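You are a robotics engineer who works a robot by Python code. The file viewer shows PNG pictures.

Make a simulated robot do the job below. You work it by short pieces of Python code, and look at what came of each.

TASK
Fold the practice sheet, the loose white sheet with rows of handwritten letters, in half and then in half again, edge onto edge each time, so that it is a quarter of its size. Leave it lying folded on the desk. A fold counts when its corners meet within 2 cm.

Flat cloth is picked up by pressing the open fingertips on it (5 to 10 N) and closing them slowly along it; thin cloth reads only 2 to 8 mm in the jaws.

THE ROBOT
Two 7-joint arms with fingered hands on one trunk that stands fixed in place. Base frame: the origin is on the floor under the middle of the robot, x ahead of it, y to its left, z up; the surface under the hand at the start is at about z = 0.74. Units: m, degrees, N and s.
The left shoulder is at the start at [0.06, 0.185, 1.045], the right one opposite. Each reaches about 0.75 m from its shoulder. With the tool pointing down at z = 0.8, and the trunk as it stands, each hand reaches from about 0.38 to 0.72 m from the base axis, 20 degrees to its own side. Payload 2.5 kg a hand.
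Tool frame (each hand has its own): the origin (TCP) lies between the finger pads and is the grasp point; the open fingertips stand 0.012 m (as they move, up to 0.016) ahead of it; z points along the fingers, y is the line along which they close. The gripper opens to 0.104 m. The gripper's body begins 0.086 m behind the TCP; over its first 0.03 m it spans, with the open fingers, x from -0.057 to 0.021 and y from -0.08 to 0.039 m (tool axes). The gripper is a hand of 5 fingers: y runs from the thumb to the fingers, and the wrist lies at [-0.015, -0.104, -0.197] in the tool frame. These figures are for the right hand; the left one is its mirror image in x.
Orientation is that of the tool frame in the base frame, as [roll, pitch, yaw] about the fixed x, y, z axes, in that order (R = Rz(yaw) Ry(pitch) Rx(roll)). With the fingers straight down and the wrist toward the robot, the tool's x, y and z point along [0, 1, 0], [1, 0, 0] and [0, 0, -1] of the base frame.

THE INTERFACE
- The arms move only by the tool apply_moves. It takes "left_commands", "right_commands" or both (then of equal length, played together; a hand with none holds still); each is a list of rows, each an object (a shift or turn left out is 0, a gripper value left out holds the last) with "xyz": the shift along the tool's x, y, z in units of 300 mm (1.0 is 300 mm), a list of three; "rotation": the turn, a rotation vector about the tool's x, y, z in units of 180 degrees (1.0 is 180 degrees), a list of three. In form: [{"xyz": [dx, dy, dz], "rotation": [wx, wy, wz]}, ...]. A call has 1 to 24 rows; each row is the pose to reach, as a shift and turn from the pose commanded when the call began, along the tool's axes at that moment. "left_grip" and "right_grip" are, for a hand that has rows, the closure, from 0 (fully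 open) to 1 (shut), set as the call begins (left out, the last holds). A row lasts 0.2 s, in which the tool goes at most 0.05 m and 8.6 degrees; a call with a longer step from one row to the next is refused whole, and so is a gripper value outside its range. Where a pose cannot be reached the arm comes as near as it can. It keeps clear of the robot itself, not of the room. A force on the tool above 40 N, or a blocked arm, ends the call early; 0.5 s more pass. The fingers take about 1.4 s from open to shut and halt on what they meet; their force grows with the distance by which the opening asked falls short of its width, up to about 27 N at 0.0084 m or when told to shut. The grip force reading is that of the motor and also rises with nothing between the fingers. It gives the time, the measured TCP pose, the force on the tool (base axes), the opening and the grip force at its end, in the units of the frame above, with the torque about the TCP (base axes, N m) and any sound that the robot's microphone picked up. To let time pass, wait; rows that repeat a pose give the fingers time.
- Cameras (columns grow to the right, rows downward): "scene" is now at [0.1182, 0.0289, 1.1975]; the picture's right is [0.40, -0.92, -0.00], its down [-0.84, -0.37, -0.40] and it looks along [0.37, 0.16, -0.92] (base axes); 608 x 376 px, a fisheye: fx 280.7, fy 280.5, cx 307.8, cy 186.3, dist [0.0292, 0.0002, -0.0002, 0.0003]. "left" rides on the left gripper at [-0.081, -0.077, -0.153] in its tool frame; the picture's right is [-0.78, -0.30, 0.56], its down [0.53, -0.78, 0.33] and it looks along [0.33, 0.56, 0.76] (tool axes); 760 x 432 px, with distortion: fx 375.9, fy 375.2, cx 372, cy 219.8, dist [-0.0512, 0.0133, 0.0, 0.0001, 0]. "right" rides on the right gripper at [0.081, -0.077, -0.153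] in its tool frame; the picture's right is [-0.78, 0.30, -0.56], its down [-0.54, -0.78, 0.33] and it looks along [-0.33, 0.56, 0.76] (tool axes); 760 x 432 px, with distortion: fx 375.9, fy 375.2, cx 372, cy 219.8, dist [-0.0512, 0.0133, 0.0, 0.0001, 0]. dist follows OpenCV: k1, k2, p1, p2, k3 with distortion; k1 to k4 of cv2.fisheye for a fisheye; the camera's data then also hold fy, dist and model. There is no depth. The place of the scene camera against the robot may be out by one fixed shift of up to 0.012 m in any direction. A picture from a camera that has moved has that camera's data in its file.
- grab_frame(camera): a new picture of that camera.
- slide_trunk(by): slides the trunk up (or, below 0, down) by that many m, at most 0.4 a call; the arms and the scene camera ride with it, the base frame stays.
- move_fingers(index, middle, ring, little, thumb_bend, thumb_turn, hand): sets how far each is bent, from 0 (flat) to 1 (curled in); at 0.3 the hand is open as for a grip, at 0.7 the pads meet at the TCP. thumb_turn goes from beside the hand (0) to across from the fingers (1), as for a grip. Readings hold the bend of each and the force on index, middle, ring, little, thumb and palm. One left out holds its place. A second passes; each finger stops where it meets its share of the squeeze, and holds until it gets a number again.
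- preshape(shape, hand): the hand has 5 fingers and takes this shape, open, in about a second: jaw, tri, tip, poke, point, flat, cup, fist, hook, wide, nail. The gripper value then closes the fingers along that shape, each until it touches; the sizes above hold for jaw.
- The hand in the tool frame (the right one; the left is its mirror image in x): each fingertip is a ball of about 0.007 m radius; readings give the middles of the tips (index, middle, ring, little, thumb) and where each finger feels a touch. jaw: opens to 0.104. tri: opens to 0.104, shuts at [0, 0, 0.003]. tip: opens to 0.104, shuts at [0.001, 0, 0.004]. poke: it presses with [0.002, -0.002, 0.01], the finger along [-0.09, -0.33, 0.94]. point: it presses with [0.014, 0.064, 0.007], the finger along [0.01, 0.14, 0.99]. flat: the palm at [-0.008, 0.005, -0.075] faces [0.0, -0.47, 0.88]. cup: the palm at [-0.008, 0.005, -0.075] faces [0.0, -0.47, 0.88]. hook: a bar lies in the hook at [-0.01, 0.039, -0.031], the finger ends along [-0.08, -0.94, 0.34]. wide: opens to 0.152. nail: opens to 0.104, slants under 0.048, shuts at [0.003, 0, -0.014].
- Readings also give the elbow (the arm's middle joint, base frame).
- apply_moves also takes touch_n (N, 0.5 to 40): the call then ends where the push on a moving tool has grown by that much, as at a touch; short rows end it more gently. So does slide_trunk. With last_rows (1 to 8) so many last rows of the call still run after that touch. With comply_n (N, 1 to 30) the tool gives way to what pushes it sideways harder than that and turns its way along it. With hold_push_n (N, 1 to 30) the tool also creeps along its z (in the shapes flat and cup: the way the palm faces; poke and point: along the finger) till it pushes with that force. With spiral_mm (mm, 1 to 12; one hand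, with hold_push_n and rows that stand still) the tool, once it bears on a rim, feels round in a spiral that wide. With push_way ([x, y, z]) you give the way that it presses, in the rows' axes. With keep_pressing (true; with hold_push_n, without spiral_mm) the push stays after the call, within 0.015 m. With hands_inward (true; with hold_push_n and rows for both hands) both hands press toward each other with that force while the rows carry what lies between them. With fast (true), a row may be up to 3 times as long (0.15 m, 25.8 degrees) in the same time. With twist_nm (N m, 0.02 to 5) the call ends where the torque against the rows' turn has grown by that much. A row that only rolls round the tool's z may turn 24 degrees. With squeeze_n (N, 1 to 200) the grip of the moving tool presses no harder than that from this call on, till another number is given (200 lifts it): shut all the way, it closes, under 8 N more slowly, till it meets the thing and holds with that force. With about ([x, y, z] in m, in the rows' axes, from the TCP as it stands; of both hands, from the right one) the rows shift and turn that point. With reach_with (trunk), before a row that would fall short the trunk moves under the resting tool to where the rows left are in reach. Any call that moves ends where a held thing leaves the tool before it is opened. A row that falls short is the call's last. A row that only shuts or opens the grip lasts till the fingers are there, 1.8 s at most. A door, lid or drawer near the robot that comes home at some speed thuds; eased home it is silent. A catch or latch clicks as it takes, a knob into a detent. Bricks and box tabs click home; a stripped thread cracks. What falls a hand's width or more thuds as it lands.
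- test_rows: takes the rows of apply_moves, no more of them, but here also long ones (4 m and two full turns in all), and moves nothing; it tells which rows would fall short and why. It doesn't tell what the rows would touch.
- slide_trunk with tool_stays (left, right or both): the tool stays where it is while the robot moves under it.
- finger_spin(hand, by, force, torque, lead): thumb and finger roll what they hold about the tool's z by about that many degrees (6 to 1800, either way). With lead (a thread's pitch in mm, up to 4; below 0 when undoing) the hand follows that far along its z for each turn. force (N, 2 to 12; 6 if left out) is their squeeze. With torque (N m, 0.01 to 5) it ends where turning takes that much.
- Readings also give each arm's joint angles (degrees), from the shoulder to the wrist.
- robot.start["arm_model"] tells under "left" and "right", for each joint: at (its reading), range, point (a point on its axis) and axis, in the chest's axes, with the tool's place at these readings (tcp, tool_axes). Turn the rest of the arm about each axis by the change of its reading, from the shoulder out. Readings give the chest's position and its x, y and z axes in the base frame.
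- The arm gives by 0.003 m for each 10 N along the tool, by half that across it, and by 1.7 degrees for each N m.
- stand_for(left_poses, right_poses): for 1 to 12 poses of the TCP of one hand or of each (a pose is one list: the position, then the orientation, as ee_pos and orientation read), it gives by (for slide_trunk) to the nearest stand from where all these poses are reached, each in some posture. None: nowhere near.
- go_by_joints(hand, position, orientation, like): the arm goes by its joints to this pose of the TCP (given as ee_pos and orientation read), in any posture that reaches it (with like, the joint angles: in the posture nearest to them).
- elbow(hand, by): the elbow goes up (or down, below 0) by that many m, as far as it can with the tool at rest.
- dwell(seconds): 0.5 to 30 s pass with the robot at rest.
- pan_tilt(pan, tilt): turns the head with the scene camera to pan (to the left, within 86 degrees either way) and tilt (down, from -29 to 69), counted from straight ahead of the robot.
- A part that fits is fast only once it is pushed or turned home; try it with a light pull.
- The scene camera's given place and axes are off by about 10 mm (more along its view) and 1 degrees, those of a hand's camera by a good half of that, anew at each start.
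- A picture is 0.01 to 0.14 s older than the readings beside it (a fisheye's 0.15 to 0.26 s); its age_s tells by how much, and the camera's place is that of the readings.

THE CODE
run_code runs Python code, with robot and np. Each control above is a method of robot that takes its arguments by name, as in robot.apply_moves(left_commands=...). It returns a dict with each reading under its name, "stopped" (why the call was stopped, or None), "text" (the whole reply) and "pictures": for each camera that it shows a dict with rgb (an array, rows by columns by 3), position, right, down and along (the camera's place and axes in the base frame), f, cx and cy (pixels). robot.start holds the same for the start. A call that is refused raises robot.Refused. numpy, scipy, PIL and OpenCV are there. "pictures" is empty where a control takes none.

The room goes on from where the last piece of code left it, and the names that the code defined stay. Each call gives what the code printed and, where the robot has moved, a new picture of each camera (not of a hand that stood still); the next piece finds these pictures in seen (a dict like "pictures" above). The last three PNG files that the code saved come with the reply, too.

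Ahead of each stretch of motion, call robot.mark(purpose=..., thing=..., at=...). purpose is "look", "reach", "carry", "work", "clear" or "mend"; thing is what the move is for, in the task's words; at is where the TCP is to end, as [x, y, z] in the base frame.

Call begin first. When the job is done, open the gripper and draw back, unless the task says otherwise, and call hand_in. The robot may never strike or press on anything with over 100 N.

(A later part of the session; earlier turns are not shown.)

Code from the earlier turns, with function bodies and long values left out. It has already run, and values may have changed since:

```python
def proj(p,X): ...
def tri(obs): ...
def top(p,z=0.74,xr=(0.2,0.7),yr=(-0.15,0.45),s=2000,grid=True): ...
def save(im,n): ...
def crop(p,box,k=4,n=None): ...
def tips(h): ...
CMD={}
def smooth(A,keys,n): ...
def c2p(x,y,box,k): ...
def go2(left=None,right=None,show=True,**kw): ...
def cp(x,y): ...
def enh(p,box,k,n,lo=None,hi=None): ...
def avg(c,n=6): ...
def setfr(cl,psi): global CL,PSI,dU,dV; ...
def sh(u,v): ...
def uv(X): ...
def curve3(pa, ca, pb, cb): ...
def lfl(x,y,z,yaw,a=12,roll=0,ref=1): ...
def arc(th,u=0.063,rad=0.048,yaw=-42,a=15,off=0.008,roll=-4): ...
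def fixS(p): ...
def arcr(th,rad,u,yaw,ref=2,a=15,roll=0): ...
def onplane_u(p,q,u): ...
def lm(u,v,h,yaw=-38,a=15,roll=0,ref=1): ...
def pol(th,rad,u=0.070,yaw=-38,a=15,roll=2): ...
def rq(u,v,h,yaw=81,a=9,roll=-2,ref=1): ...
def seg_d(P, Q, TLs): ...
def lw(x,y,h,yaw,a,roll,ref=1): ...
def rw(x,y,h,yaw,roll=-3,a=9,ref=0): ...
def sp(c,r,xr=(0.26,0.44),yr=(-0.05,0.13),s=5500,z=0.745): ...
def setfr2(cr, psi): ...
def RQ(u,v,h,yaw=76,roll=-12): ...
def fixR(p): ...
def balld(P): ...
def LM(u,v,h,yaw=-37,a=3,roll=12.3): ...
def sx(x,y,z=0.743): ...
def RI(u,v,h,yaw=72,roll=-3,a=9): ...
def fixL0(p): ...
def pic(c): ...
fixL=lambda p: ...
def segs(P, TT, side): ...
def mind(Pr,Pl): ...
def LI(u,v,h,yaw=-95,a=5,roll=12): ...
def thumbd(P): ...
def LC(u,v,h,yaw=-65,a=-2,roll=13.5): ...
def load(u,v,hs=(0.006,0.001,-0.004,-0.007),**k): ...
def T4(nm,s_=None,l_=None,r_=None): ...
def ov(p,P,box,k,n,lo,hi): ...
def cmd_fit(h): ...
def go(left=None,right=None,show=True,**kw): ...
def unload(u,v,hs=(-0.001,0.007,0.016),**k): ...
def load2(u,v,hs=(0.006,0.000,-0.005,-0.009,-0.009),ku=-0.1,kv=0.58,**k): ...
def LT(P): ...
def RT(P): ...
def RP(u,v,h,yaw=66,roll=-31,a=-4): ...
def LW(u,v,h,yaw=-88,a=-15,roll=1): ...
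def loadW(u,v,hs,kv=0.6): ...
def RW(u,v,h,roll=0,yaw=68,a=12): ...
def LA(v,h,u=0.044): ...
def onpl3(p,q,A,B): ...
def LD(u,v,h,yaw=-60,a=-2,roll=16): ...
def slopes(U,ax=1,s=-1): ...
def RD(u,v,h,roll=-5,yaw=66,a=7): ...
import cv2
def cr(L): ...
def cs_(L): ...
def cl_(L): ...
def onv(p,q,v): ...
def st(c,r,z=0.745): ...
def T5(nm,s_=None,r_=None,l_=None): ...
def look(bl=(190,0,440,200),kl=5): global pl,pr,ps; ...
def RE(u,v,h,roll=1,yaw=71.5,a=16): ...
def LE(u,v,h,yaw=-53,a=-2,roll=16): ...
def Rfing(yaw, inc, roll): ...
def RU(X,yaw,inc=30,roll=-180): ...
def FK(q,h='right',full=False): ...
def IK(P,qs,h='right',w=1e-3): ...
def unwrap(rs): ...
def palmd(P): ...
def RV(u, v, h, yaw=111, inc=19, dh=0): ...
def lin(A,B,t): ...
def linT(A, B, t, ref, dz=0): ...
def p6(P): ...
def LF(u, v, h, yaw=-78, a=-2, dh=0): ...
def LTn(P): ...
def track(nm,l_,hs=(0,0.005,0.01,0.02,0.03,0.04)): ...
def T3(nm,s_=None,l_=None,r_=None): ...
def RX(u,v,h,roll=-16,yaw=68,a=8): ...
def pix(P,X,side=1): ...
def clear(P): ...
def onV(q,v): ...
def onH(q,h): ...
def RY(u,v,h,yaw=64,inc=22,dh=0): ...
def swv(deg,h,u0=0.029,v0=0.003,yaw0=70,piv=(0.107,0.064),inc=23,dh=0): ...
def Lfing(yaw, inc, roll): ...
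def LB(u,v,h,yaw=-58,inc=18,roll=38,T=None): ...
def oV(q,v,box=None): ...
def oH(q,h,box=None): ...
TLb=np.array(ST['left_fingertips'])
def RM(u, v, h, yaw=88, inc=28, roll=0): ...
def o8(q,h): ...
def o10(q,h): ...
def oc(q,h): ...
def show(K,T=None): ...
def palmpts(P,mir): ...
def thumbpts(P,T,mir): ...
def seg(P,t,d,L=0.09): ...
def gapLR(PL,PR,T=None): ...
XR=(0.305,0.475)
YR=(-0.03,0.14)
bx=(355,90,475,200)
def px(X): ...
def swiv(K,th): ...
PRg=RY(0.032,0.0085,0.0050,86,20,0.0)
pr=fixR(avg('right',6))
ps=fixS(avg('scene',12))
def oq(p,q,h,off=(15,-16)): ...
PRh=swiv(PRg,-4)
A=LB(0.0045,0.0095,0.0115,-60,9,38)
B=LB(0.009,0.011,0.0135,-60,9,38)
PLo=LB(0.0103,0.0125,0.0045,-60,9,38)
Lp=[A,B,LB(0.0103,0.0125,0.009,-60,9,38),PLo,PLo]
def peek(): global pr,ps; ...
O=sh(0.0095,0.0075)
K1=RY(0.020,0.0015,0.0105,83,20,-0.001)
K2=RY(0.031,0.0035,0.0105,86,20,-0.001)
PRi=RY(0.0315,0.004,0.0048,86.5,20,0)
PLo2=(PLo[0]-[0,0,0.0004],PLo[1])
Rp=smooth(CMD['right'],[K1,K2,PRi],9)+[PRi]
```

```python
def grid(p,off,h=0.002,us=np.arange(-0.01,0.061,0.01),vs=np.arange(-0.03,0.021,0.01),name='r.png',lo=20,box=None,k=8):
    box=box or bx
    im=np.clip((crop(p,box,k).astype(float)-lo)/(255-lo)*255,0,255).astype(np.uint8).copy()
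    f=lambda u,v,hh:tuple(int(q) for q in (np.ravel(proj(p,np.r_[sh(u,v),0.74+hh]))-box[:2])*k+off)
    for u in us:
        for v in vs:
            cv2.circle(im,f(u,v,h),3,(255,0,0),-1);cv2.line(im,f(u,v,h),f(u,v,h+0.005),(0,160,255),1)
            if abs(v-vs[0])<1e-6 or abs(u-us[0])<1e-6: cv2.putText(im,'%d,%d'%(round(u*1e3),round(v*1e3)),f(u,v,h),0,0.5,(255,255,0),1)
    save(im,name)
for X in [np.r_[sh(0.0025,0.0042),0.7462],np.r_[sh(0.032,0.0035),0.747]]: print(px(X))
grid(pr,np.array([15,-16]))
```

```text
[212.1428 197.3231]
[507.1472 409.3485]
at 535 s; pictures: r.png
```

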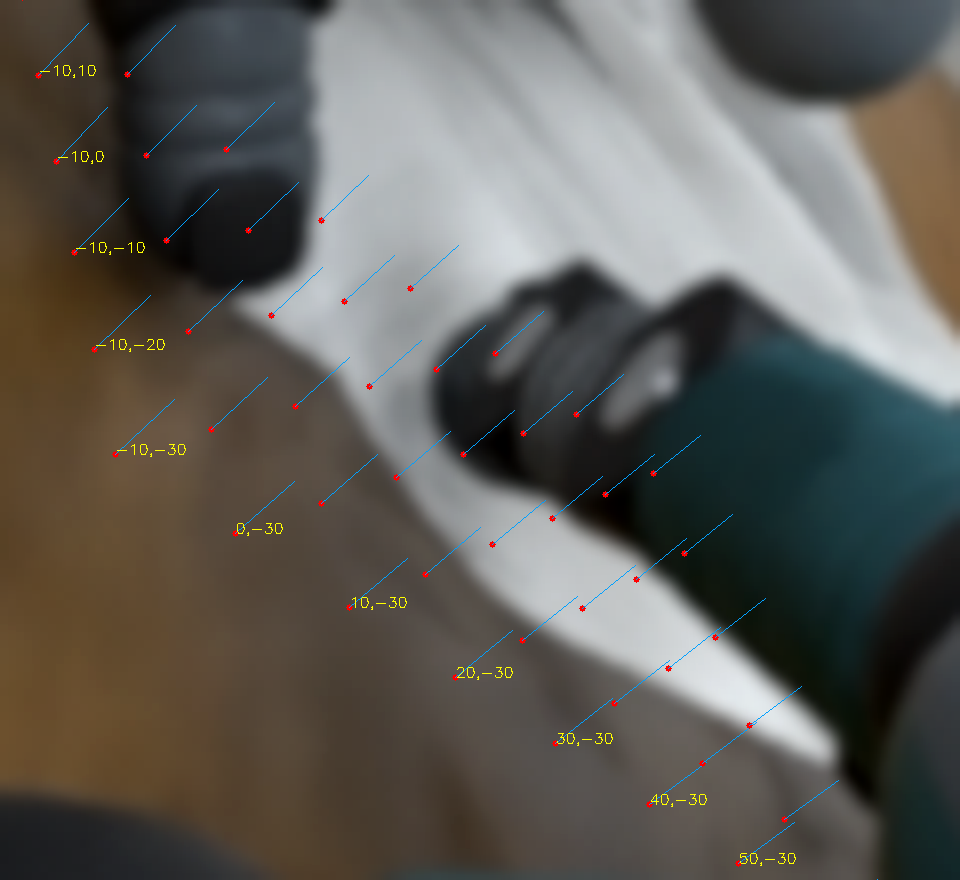

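```python
PLp=LB(0.0045,0.0092,0.0032,-60,9,38)
Lp=[LB(0.002,0.0055,0.0095,-60,9,38),LB(0.004,0.009,0.0100,-60,9,38),LB(0.0045,0.0092,0.0062,-60,9,38),PLp,PLp]
robot.mark(purpose='work',thing='practice sheet: hold the outer bottom corner',at=PLp[0].tolist())
r=go2(left=Lp,right=[PRi]*len(Lp));peek();pr0=pr
```

```text
stopped: stopped in row 3 (left hand): the held thing left the tool; the commanded pose is now the measured one t 535.7 chest [0.0033, 0.0008, 1.0893]
left [0.3481, 0.0844, 0.738] [153.4, -38.2, 23.1] F [0.1, -0.2, -0.1] w 0.1518 g 0.1 ff [0.0, 0.0, 0.0, 0.1, 0.0, 0.1] q [-5.7, 59.2, -44.5, 122.9, -6.9, -4.9, 0.9]
right [0.3923, -0.0437, 0.6992] [160.9, 3.5, 178.2] F [0.5, 0.3, 0.6] w 0.1654 g 0.2 ff [0.0, 0.1, 0.0, 0.1, 0.0, 0.1] q [21.8, 32.3, -37.1, 87.5, -89.5, 61.5, 103.9]
stopped: None t 537.0 chest [0.0031, 0.0008, 1.0893]
left [0.3507, 0.0859, 0.7341] [152.8, -37.8, 23.1] F [0.4, -0.3, 2.5] w 0.1518 g 0.9 ff [1.7, 0.0, 0.0, 0.0, 0.0, 0.0] q [-5.0, 58.8, -45.1, 121.0, -6.6, -3.1, 0.9]
right [0.3911, -0.0438, 0.6986] [161.4, 3.8, 178.1] F [0.8, -0.3, 1.8] w 0.1656 g 0.1 ff [0.0, 0.0, 0.0, 0.0, 0.0, 0.1] q [21.7, 32.7, -37.3, 88.3, -90.2, 61.2, 104.6]
[[0.0328, 0.0045, 0.006], [0.0557, 0.0077, 0.0071], [0.0731, -0.0079, 0.0077]] [[0.0058, 0.0082, 0.0062]]
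at 537 s; pictures: scene, left, r.png, s.png
```

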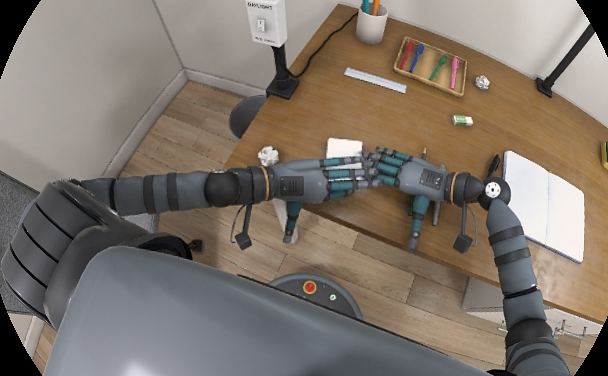

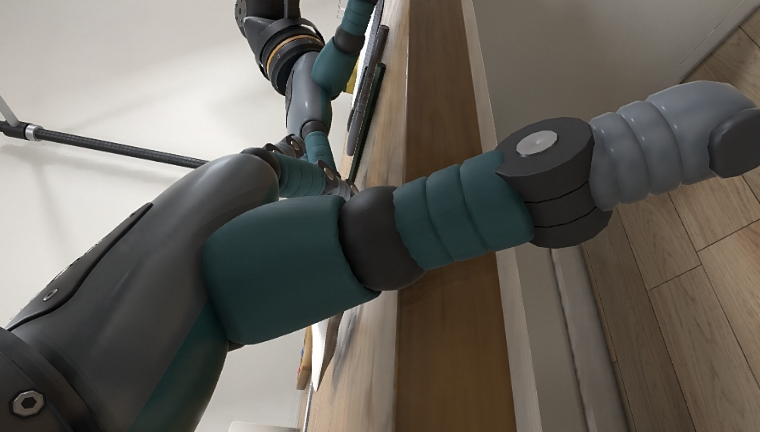

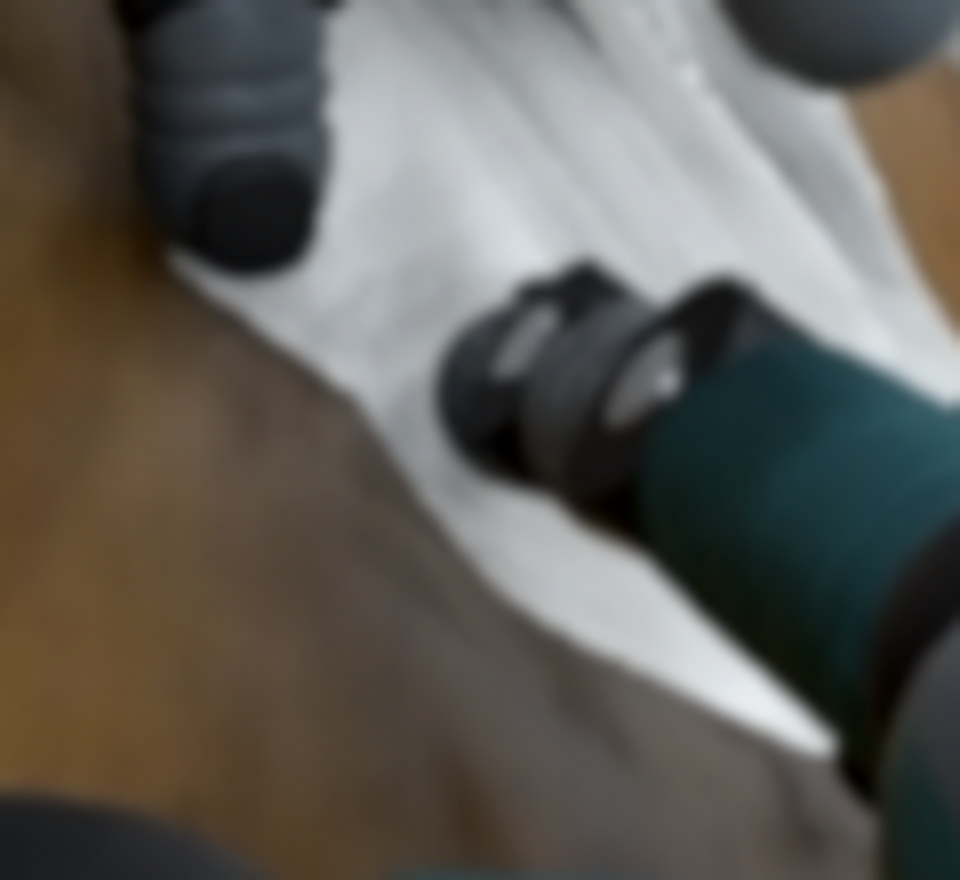

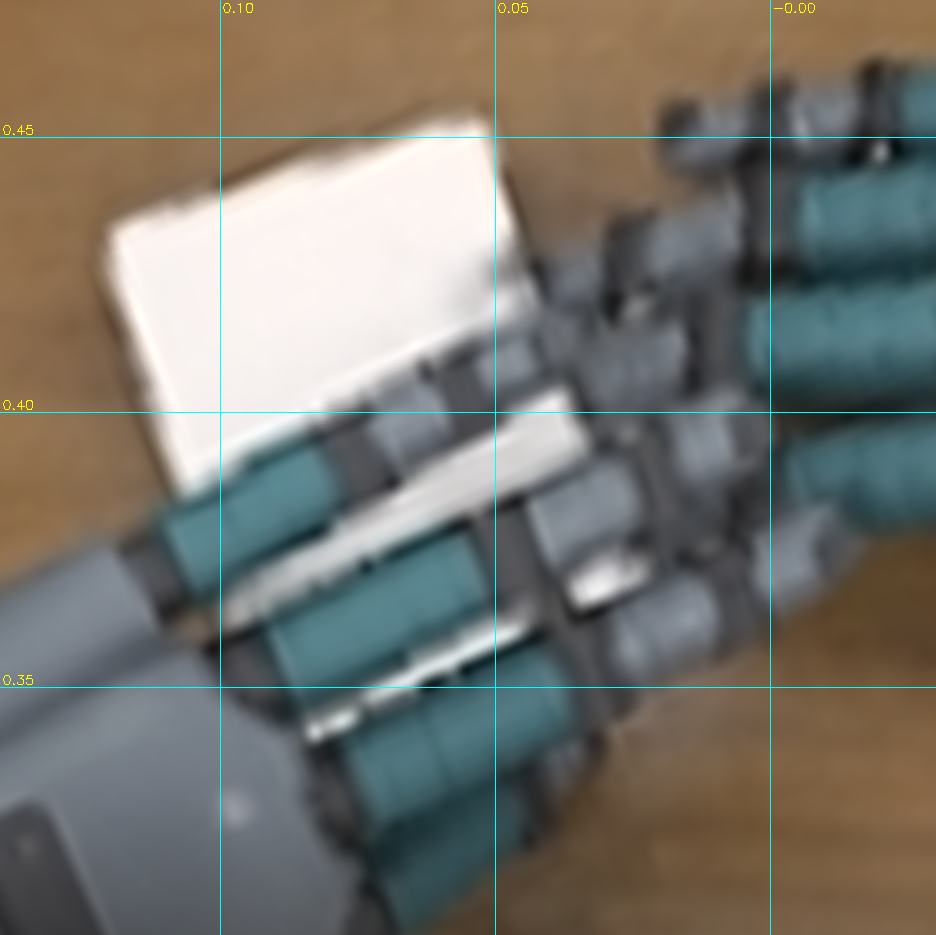

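```python
PIV=np.r_[sh(0.100,0.068),0.74]
show(swiv(PRi,-4));show(swiv(PRi,-7));print(gapLR(PLp,swiv(PRi,-7)))
Rp=[swiv(PRi,-t) for t in (1,2,3,4,4)]
robot.mark(purpose='work',thing='practice sheet: slide the inner corner onto the outer one',at=Rp[-1][0].tolist())
r=go2(left=[PLp]*len(Rp),right=Rp);peek()
```

```text
[[0.0272, 0.0089, 0.0048], [0.0528, 0.0115, 0.0048], [0.0683, -0.0051, 0.0077], [0.079, -0.0333, 0.0188], [-0.1183, -0.0937, 0.022]]
[[0.0242, 0.0128, 0.0048], [0.0499, 0.0141, 0.0048], [0.0645, -0.0034, 0.0077], [0.0737, -0.0321, 0.0188], [-0.1265, -0.0821, 0.022]]
[0.0248 0.0447]
stopped: None t 538.5 chest [0.0029, 0.0006, 1.0894]
left [0.3503, 0.0856, 0.7346] [152.9, -37.8, 23.0] F [-0.4, -1.1, 4.2] w 0.1518 g 0.6 ff [2.2, 0.0, 0.0, 0.0, 0.1, 0.1] q [-5.0, 58.9, -45.1, 121.1, -6.6, -3.0, 1.0]
right [0.3804, -0.0411, 0.6987] [161.3, 4.0, 174.4] F [2.1, -0.3, 2.7] w 0.1658 g 0.0 ff [0.0, 0.0, 0.0, 0.1, 0.0, 0.0] q [17.7, 34.5, -36.9, 94.1, -93.4, 56.4, 109.6]
[[0.0283, 0.009, 0.0062], [0.0513, 0.0107, 0.0074], [0.0677, -0.0059, 0.008]] [[0.0045, 0.0079, 0.0054]]
at 538 s; pictures: scene, right, r.png, s.png
```

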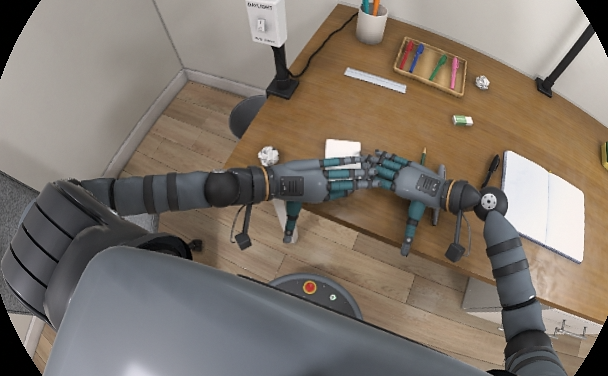

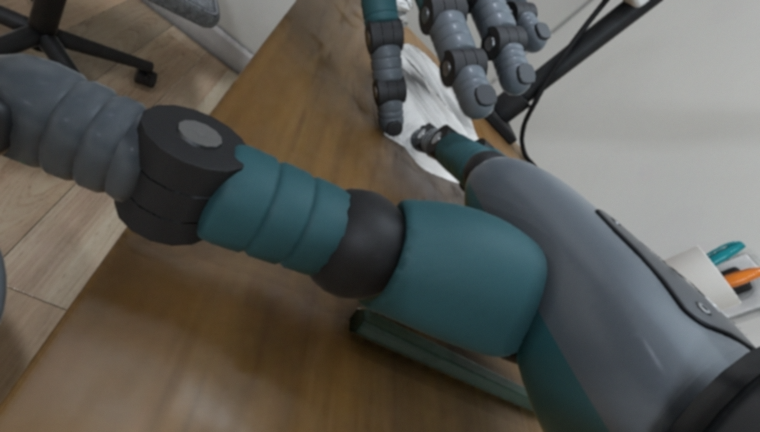

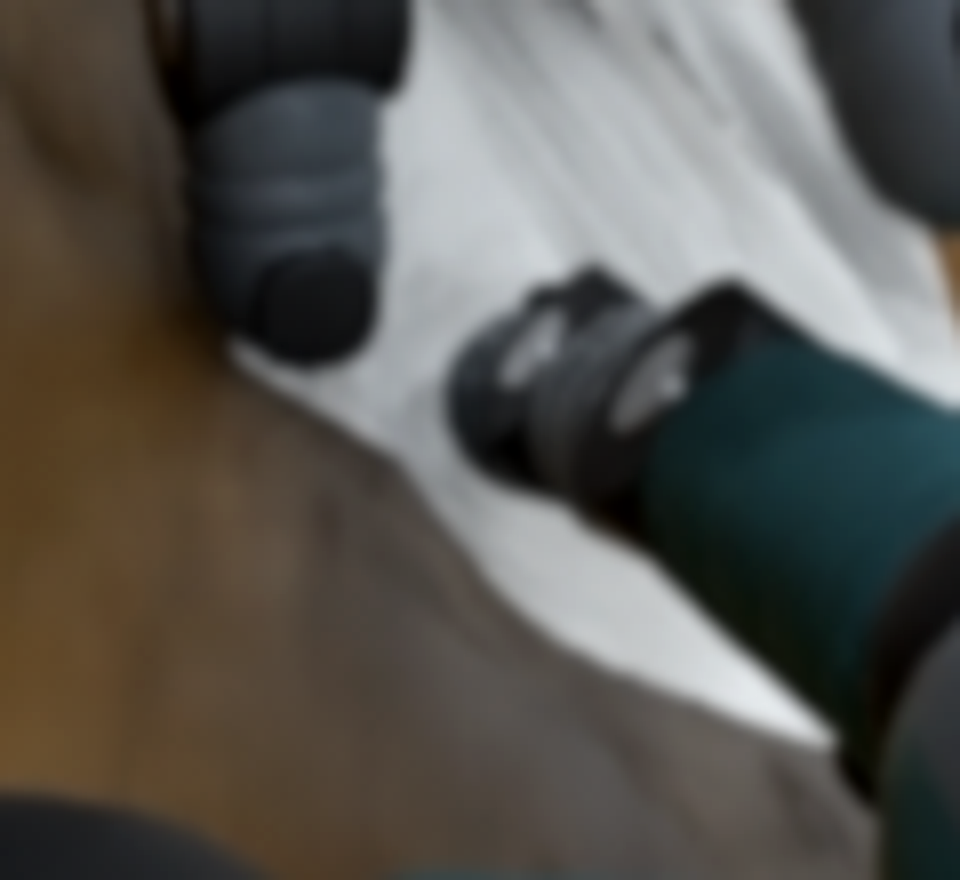

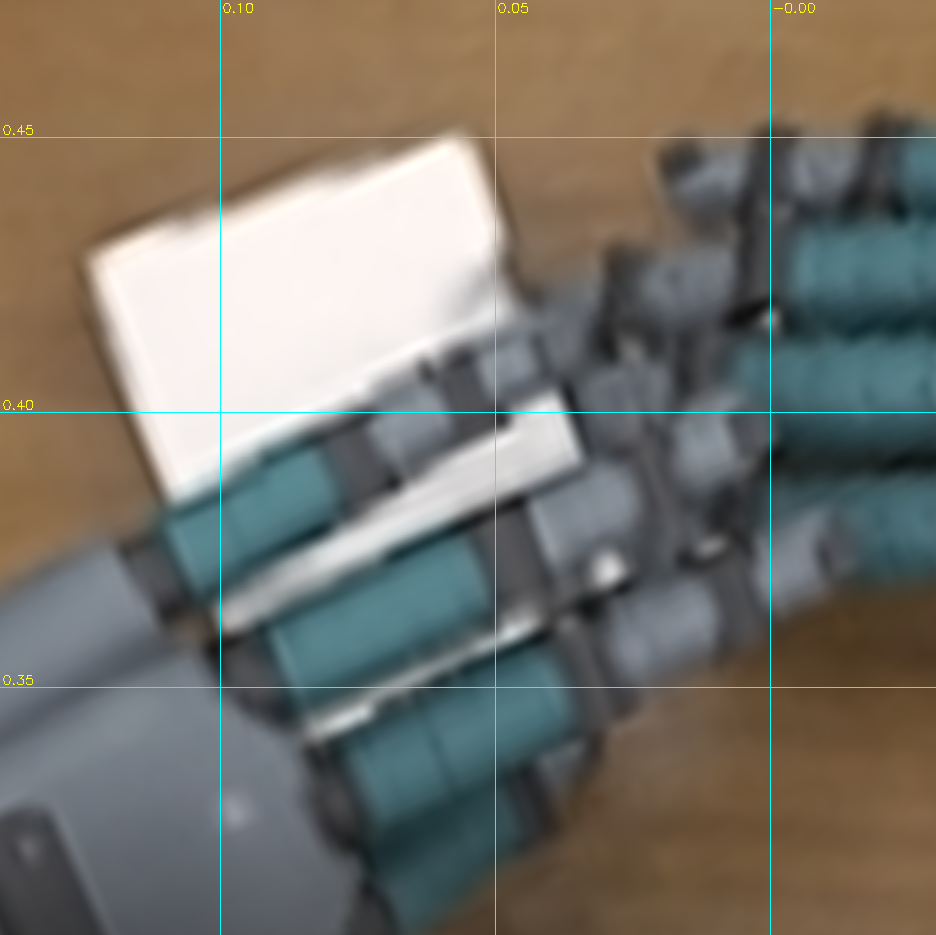

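```python
Rp=[swiv(PRi,-t) for t in (5,6,7,7)]
PRj=Rp[-1]
robot.mark(purpose='work',thing='practice sheet: slide the inner corner onto the outer one',at=Rp[-1][0].tolist())
r=go2(left=[PLp]*len(Rp),right=Rp);peek()
```

```text
stopped: None t 539.8 chest [0.0028, 0.0004, 1.0893]
left [0.3497, 0.0844, 0.7333] [153.0, -37.8, 22.9] F [-0.3, -0.6, 2.7] w 0.1526 g 0.3 ff [1.1, 0.1, 0.0, 0.0, 0.0, 0.0] q [-4.9, 58.9, -45.3, 121.1, -6.6, -3.2, 0.9]
right [0.3716, -0.0396, 0.6998] [161.6, 4.1, 171.0] F [0.4, -0.7, 2.6] w 0.1657 g 0.1 ff [0.1, 0.0, 0.0, 0.1, 0.0, 0.0] q [14.7, 35.8, -36.8, 98.5, -96.9, 52.7, 114.6]
[[0.025, 0.0119, 0.0068], [0.0481, 0.0123, 0.008], [0.0635, -0.0053, 0.0088]] [[0.0042, 0.0058, 0.0064]]
at 540 s; pictures: scene, right, r.png, s.png
```

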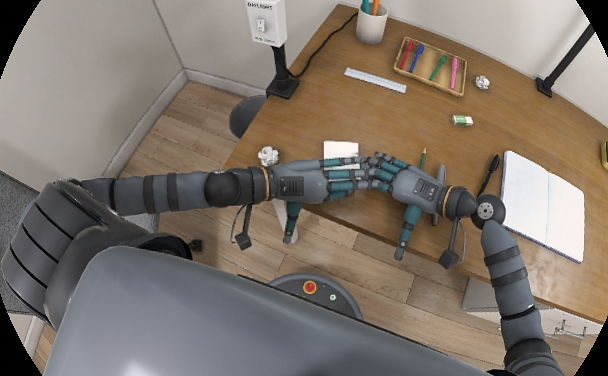

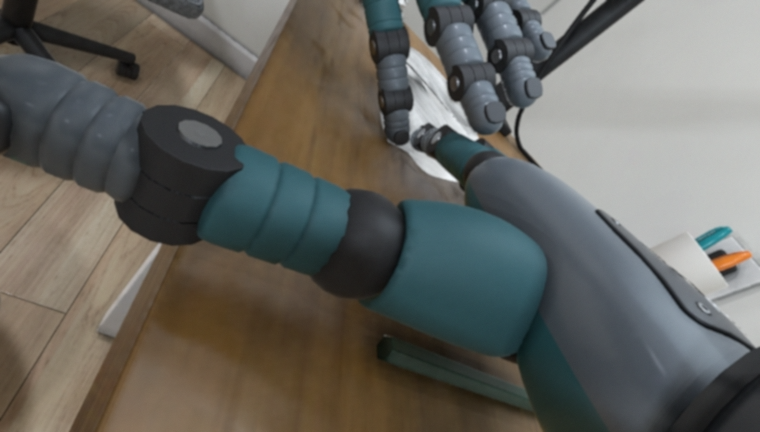

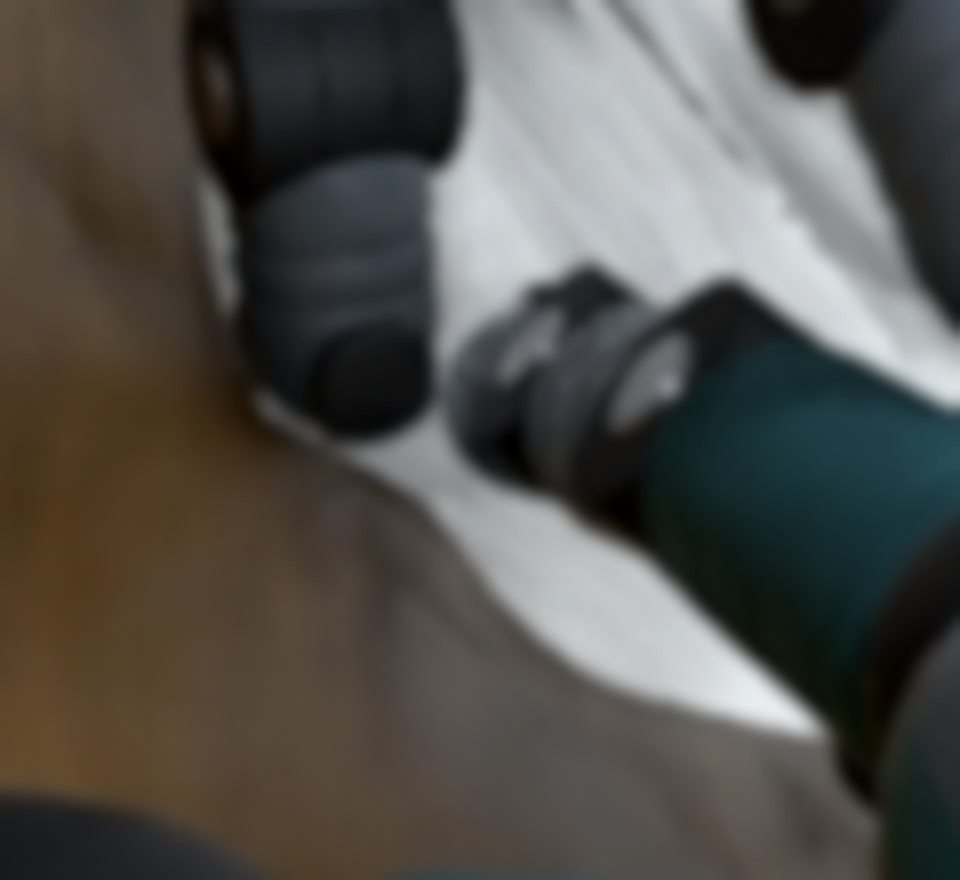

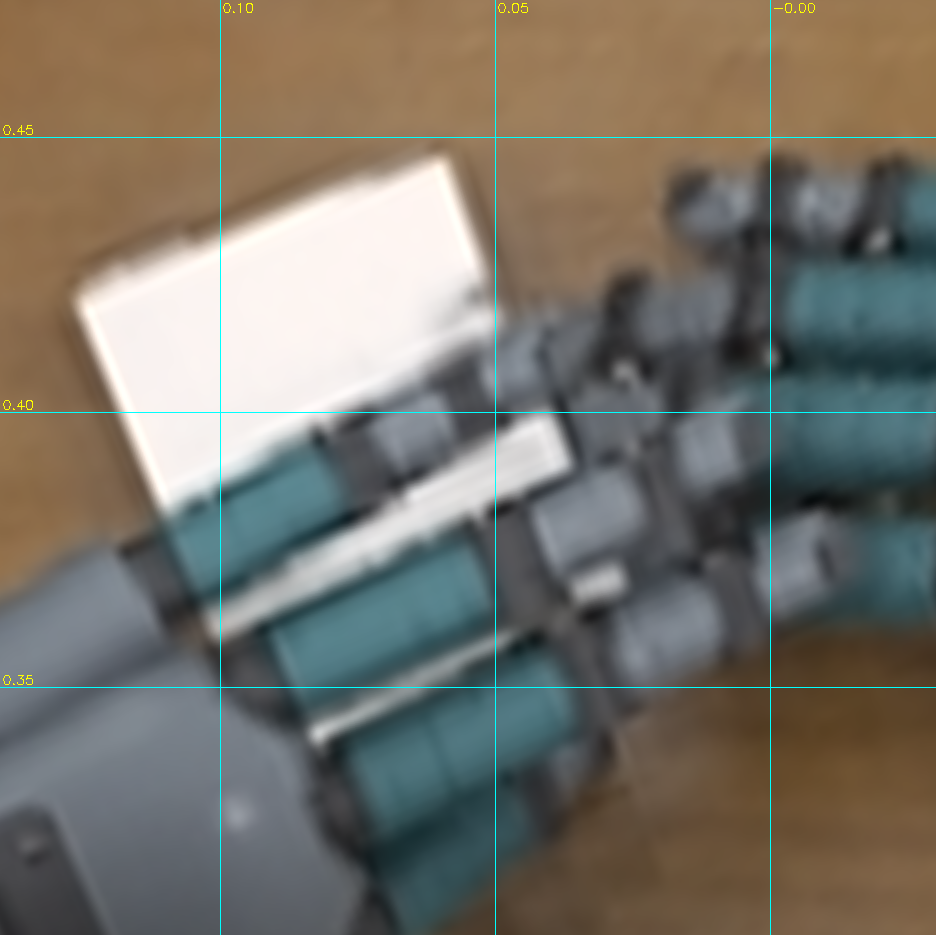

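```python
pr=fixR(avg('right',16))
b2=(370,80,450,185)
def con(p,b,k,lo,hi):
    g=crop(p,b,k).astype(float).mean(2);return np.repeat(np.clip((g-lo)/(hi-lo)*255,0,255).astype(np.uint8)[...,None],3,2)
save(np.hstack([con(pr0,b2,8,130,235),con(pr,b2,8,130,235)]),'a.png')
grid(pr,np.array([15,-16]));save(crop(pr,(340,0,540,200),5),'l.png')
```

```text
at 540 s; pictures: a.png, r.png, l.png
```

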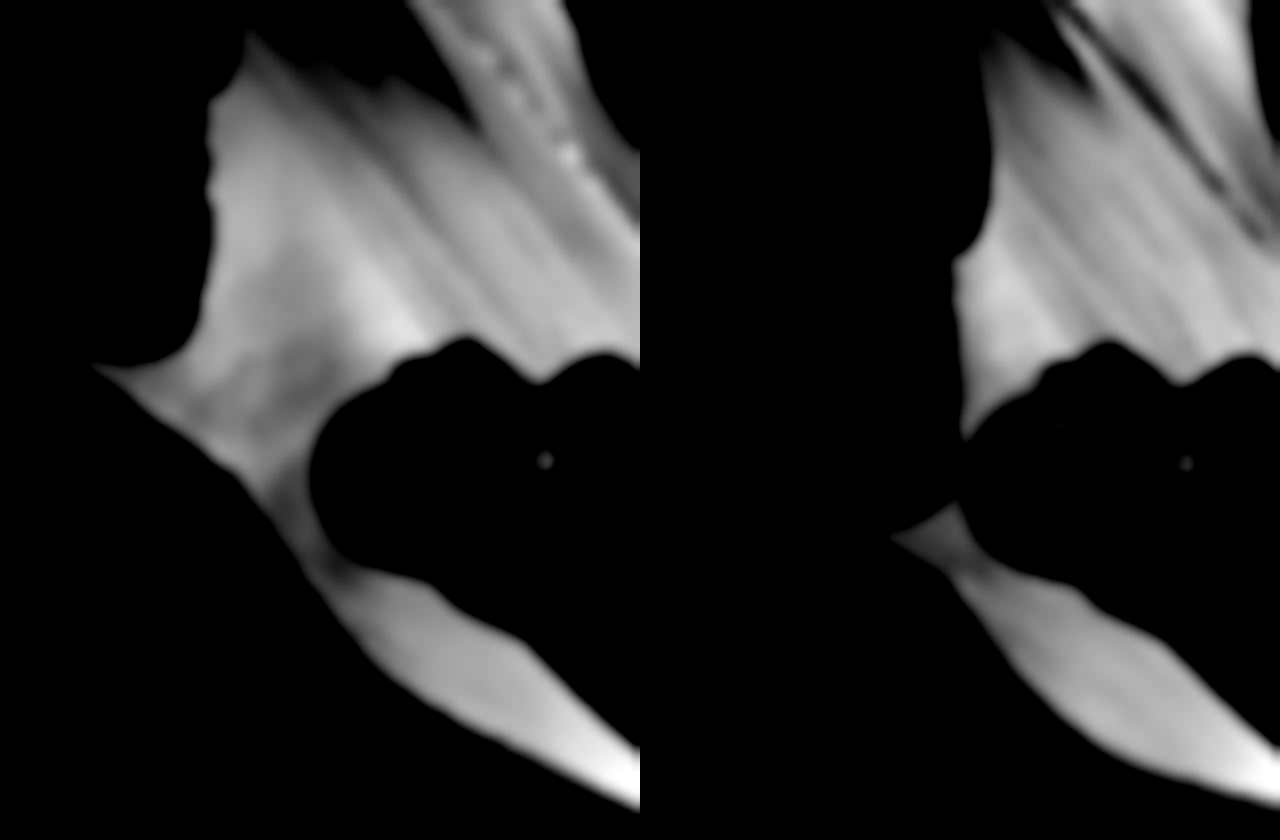

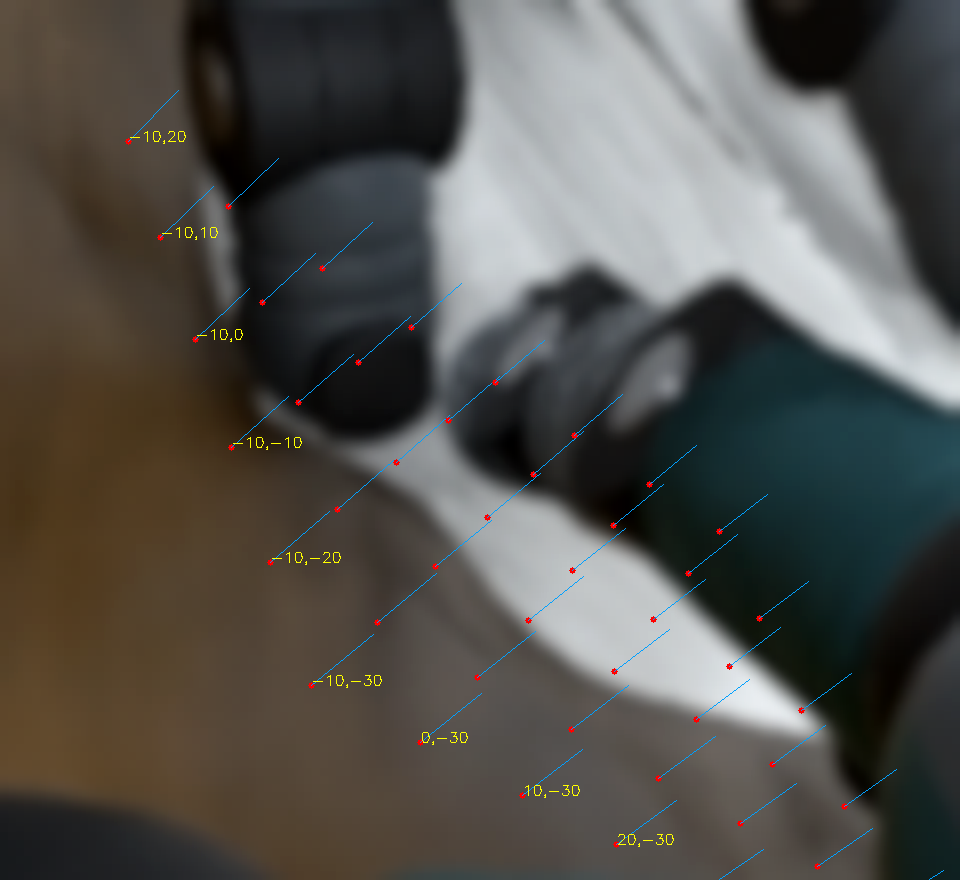

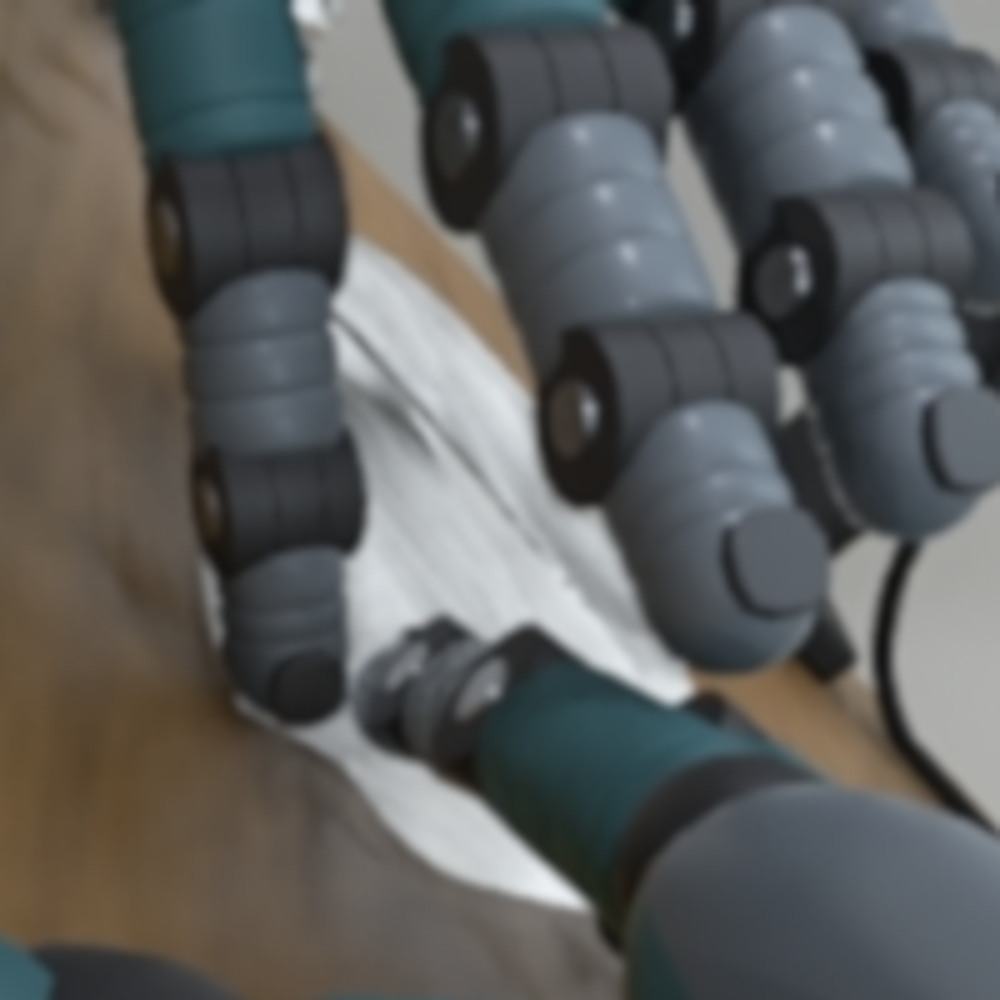

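```python
camL=np.array([-0.081,-0.077,-0.153]);rl=np.array([-0.78,-0.30,0.56]);dl=np.array([0.53,-0.78,0.33]);al=np.array([0.33,0.56,0.76])
def lview(P,X):
    t=P[1].T@(X-P[0])-camL;return np.round([372+375.9*(t@rl)/(t@al),220+375*(t@dl)/(t@al)])
Xc=np.r_[sh(0.005,-0.006),0.745]
for P in [LE(0.022,0.088,0.06,-50),LE(0.01,0.06,0.07,-55),LE(0.01,0.07,0.07,-55,-2,8),LE(0.0,0.07,0.07,-60,4,8)]:
    show(P,TLb);print(palmd(P),np.round(uv(P[0]+P[1]@camL),3),lview(P,Xc),lview(P,P[0]+P[1]@TLb[0]),thumbpts(P,TLb,-1)[[0,4,7]].tolist())
```

```text
[[0.0147, 0.1347, 0.0349], [0.048, 0.0894, 0.0589], [0.0633, 0.1035, 0.0716], [0.0697, 0.1302, 0.091], [-0.1357, 0.1693, 0.097]]
[0.066 0.099] [[-0.142  0.198  0.17 ]] [393.  20.] [358. 205.] [[0.174, 0.152, 0.088], [0.217, 0.169, 0.099], [0.25, 0.181, 0.108]]
[[0.0068, 0.1071, 0.0449], [0.036, 0.0591, 0.0689], [0.0525, 0.0718, 0.0816], [0.0612, 0.0979, 0.101], [-0.14, 0.1548, 0.107]]
[0.089 0.112] [[-0.143  0.184  0.18 ]] [387.  72.] [358. 205.] [[0.174, 0.137, 0.098], [0.219, 0.15, 0.109], [0.252, 0.159, 0.118]]
[[0.0034, 0.1159, 0.0434], [0.0357, 0.069, 0.0655], [0.0536, 0.0822, 0.0753], [0.0647, 0.1092, 0.0922], [-0.1341, 0.1668, 0.1219]]
[0.077 0.107] [[-0.128  0.199  0.193]] [381.  73.] [358. 205.] [[0.176, 0.15, 0.113], [0.223, 0.164, 0.118], [0.257, 0.175, 0.122]]
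[[-0.0012, 0.1134, 0.0388], [0.0255, 0.066, 0.0666], [0.0445, 0.0783, 0.0757], [0.0579, 0.1055, 0.0902], [-0.1347, 0.1855, 0.1071]]
[0.071 0.098] [[-0.127  0.224  0.175]] [373.  94.] [358. 205.] [[0.171, 0.168, 0.098], [0.218, 0.178, 0.105], [0.253, 0.186, 0.11]]
at 540 s; pictures: none, as the robot has not moved
```

```python
PLv=LE(0.01,0.06,0.07,-55)
Ks=[LB(-0.001,0.008,0.012,-60,10,38),LB(-0.016,0.02,0.028,-59,14,35),LB(-0.014,0.06,0.045,-57,24,26),PLv]
Lp=smooth(CMD['left'],Ks,12)
print(np.round(uv(np.array([p[0]+p[1]@TLb[0] for p in Lp])),3).tolist(),min(palmd(p).min() for p in Lp))
robot.mark(purpose='clear',thing='practice sheet: outer bottom corner',at=PLv[0].tolist())
r=go2(left=Lp,right=[PRj]*len(Lp))
bl=(300,0,480,150);pl=avg('left',6);enh(pl,bl,6,'l.png',20,255);peek()
```

```text
[[-0.003, 0.008, 0.014], [-0.012, 0.015, 0.024], [-0.02, 0.027, 0.032], [-0.021, 0.039, 0.039], [-0.018, 0.052, 0.043], [-0.013, 0.063, 0.046], [-0.008, 0.073, 0.047], [-0.003, 0.082, 0.047], [0.0, 0.09, 0.047], [0.003, 0.097, 0.046], [0.005, 0.102, 0.046], [0.007, 0.107, 0.045]] 0.07
stopped: stopped in row 3 (left hand): the held thing left the tool; the commanded pose is now the measured one t 540.8 chest [0.0032, 0.0007, 1.0893]
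left [0.3353, 0.0857, 0.7507] [156.8, -36.4, 21.3] F [0.6, -0.2, 0.7] w 0.1513 g 0.0 ff [0.0, 0.1, 0.0, 0.1, 0.0, 0.1] q [-3.8, 63.1, -46.9, 128.7, -4.3, -11.0, 1.9]
right [0.3705, -0.0379, 0.6997] [161.3, 4.0, 171.2] F [0.4, -1.1, 1.7] w 0.1655 g 0.0 ff [0.1, 0.1, 0.0, 0.0, 0.1, 0.0] q [14.5, 35.8, -36.7, 98.4, -96.5, 52.6, 114.2]
stopped: None t 542.9 chest [0.0031, 0.0009, 1.0893]
left [0.3104, 0.161, 0.7876] [175.9, -17.7, 28.5] F [-0.3, 0.1, 0.1] w 0.1513 g 0.1 ff [0.0, 0.1, 0.0, 0.0, 0.0, 0.1] q [14.5, 83.0, -50.1, 144.0, 32.6, -35.9, 8.3]
right [0.37, -0.0371, 0.6978] [160.4, 3.0, 171.0] F [0.3, -0.3, 1.6] w 0.1652 g 0.2 ff [0.0, 0.0, 0.1, 0.0, 0.0, 0.0] q [14.5, 35.3, -36.5, 97.4, -95.0, 52.9, 113.3]
[[0.0231, 0.0131, 0.0065], [0.0471, 0.0144, 0.0076], [0.063, -0.0038, 0.0079]] [[0.0035, 0.0899, 0.0453]]
at 543 s; pictures: scene, left, l.png, r.png, s.png
```

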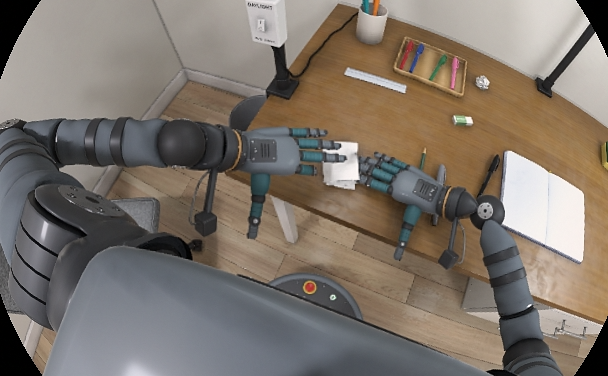

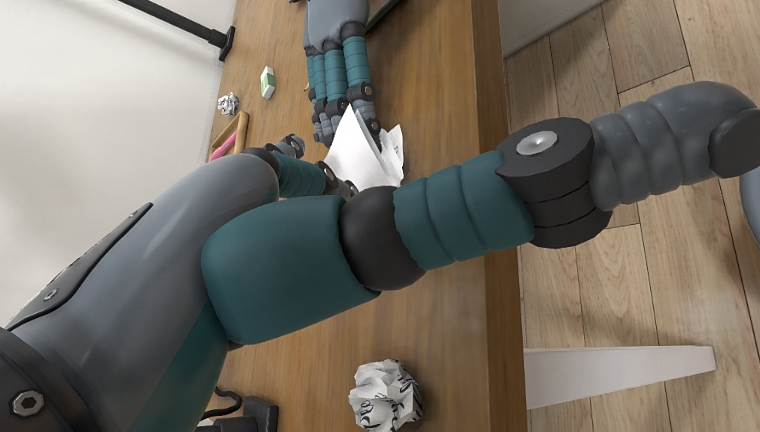

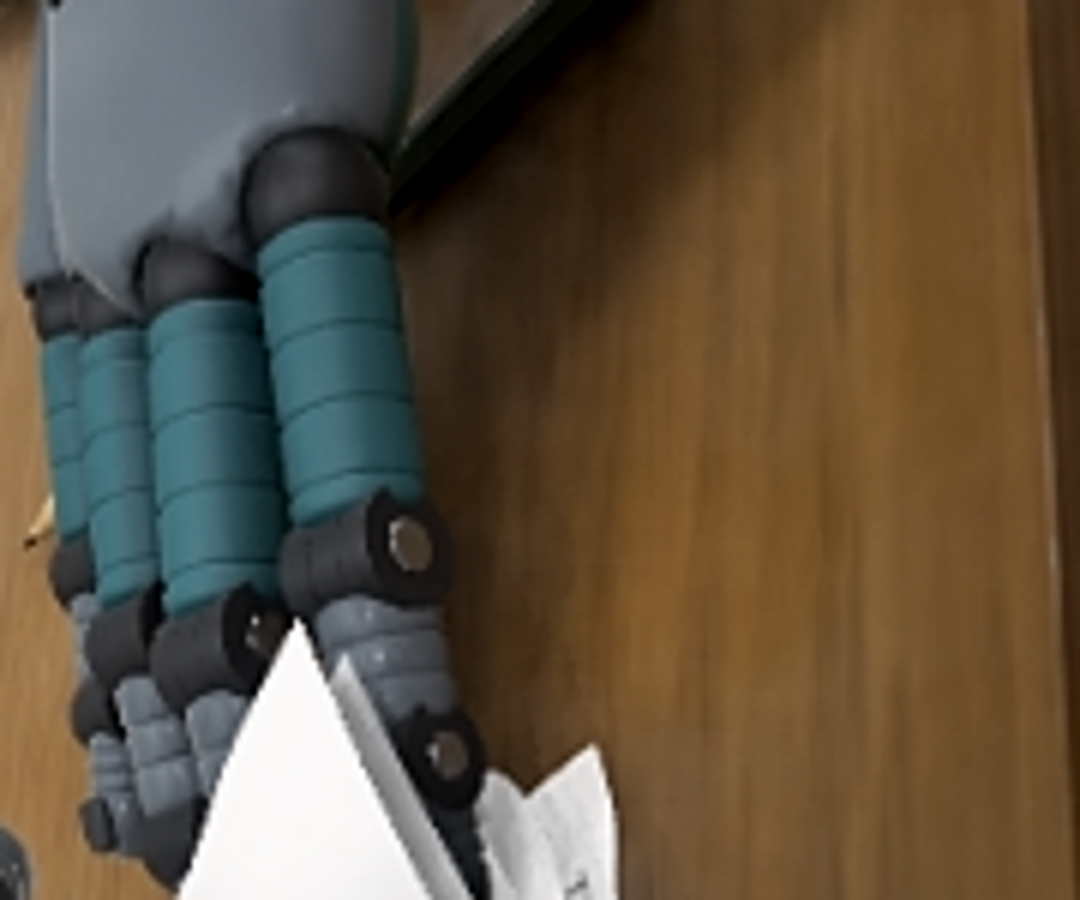

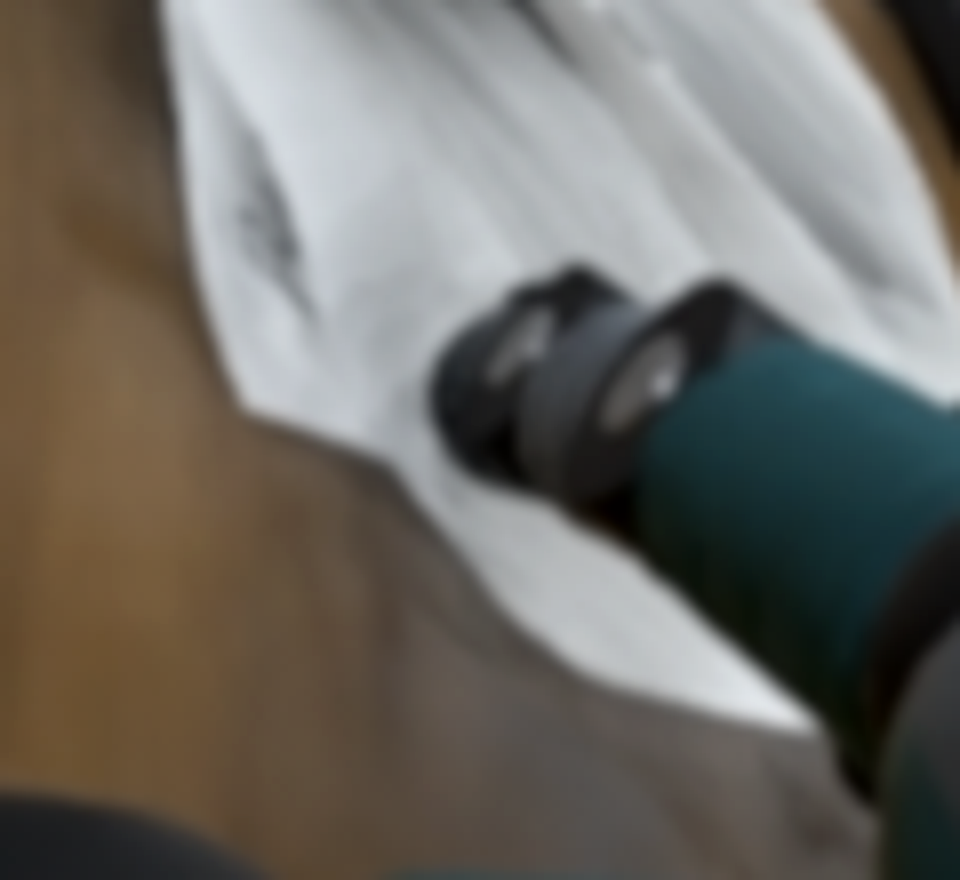

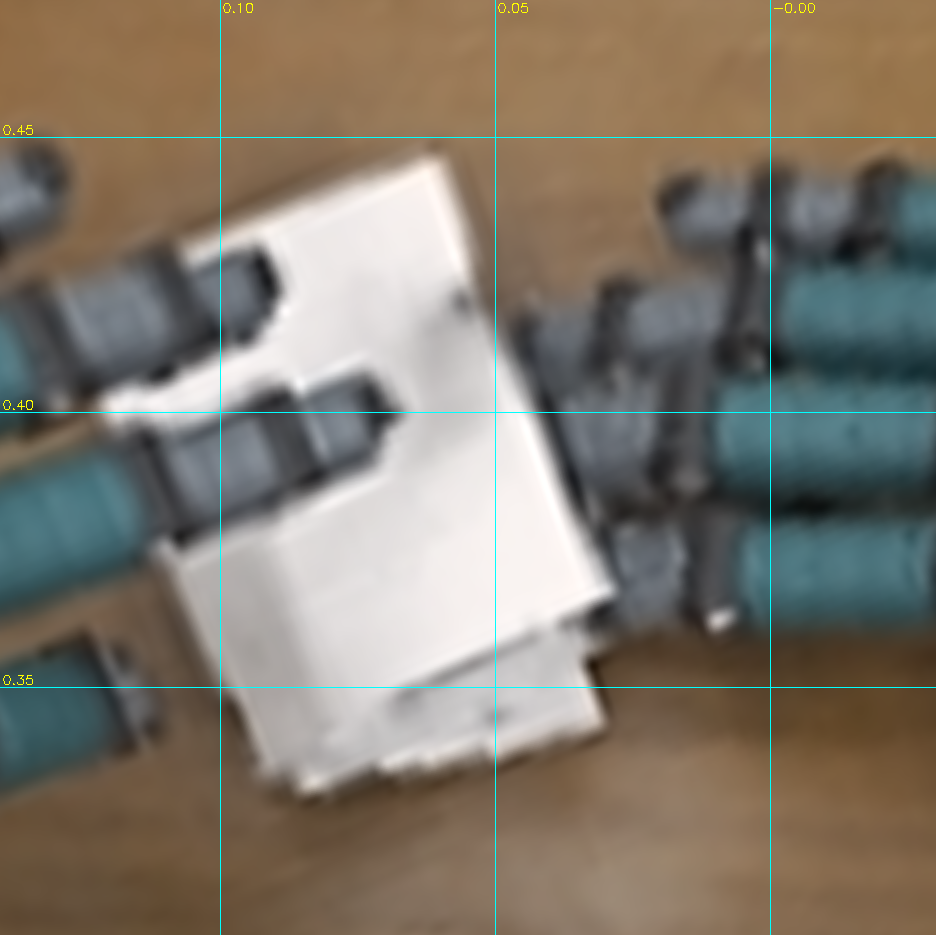

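```python
cmd_fit('left')
bl=(320,90,430,200);enh(pl,bl,9,'l.png',20,255)
ps=fixS(avg('scene',24));XR2=(0.32,0.39);YR2=(0.01,0.08);save(top(ps,0.745,XR2,YR2,12000),'s.png')
def st2(c,r): return proj(ps,[XR2[1]-r/12000,YR2[1]-c/12000,0.745])[0]
def T5(nm,s_=None,l_=None,r_=None,kl=9,kr=8,offr=(15,-16)):
    obs=[]
    if s_: obs.append((ps,st2(*s_)))
    if l_: obs.append((pl,c2p(*l_,bl,kl)))
    if r_: obs.append((pr,c2p(r_[0]-offr[0],r_[1]-offr[1],bx,kr)))
    X,e=tri(obs);print(nm,np.round(uv(X)[0],4),e);return X
save(crop(pr,(340,0,540,200),5),'a.png')
```

```text
at 543 s; pictures: scene, l.png, s.png, a.png
```

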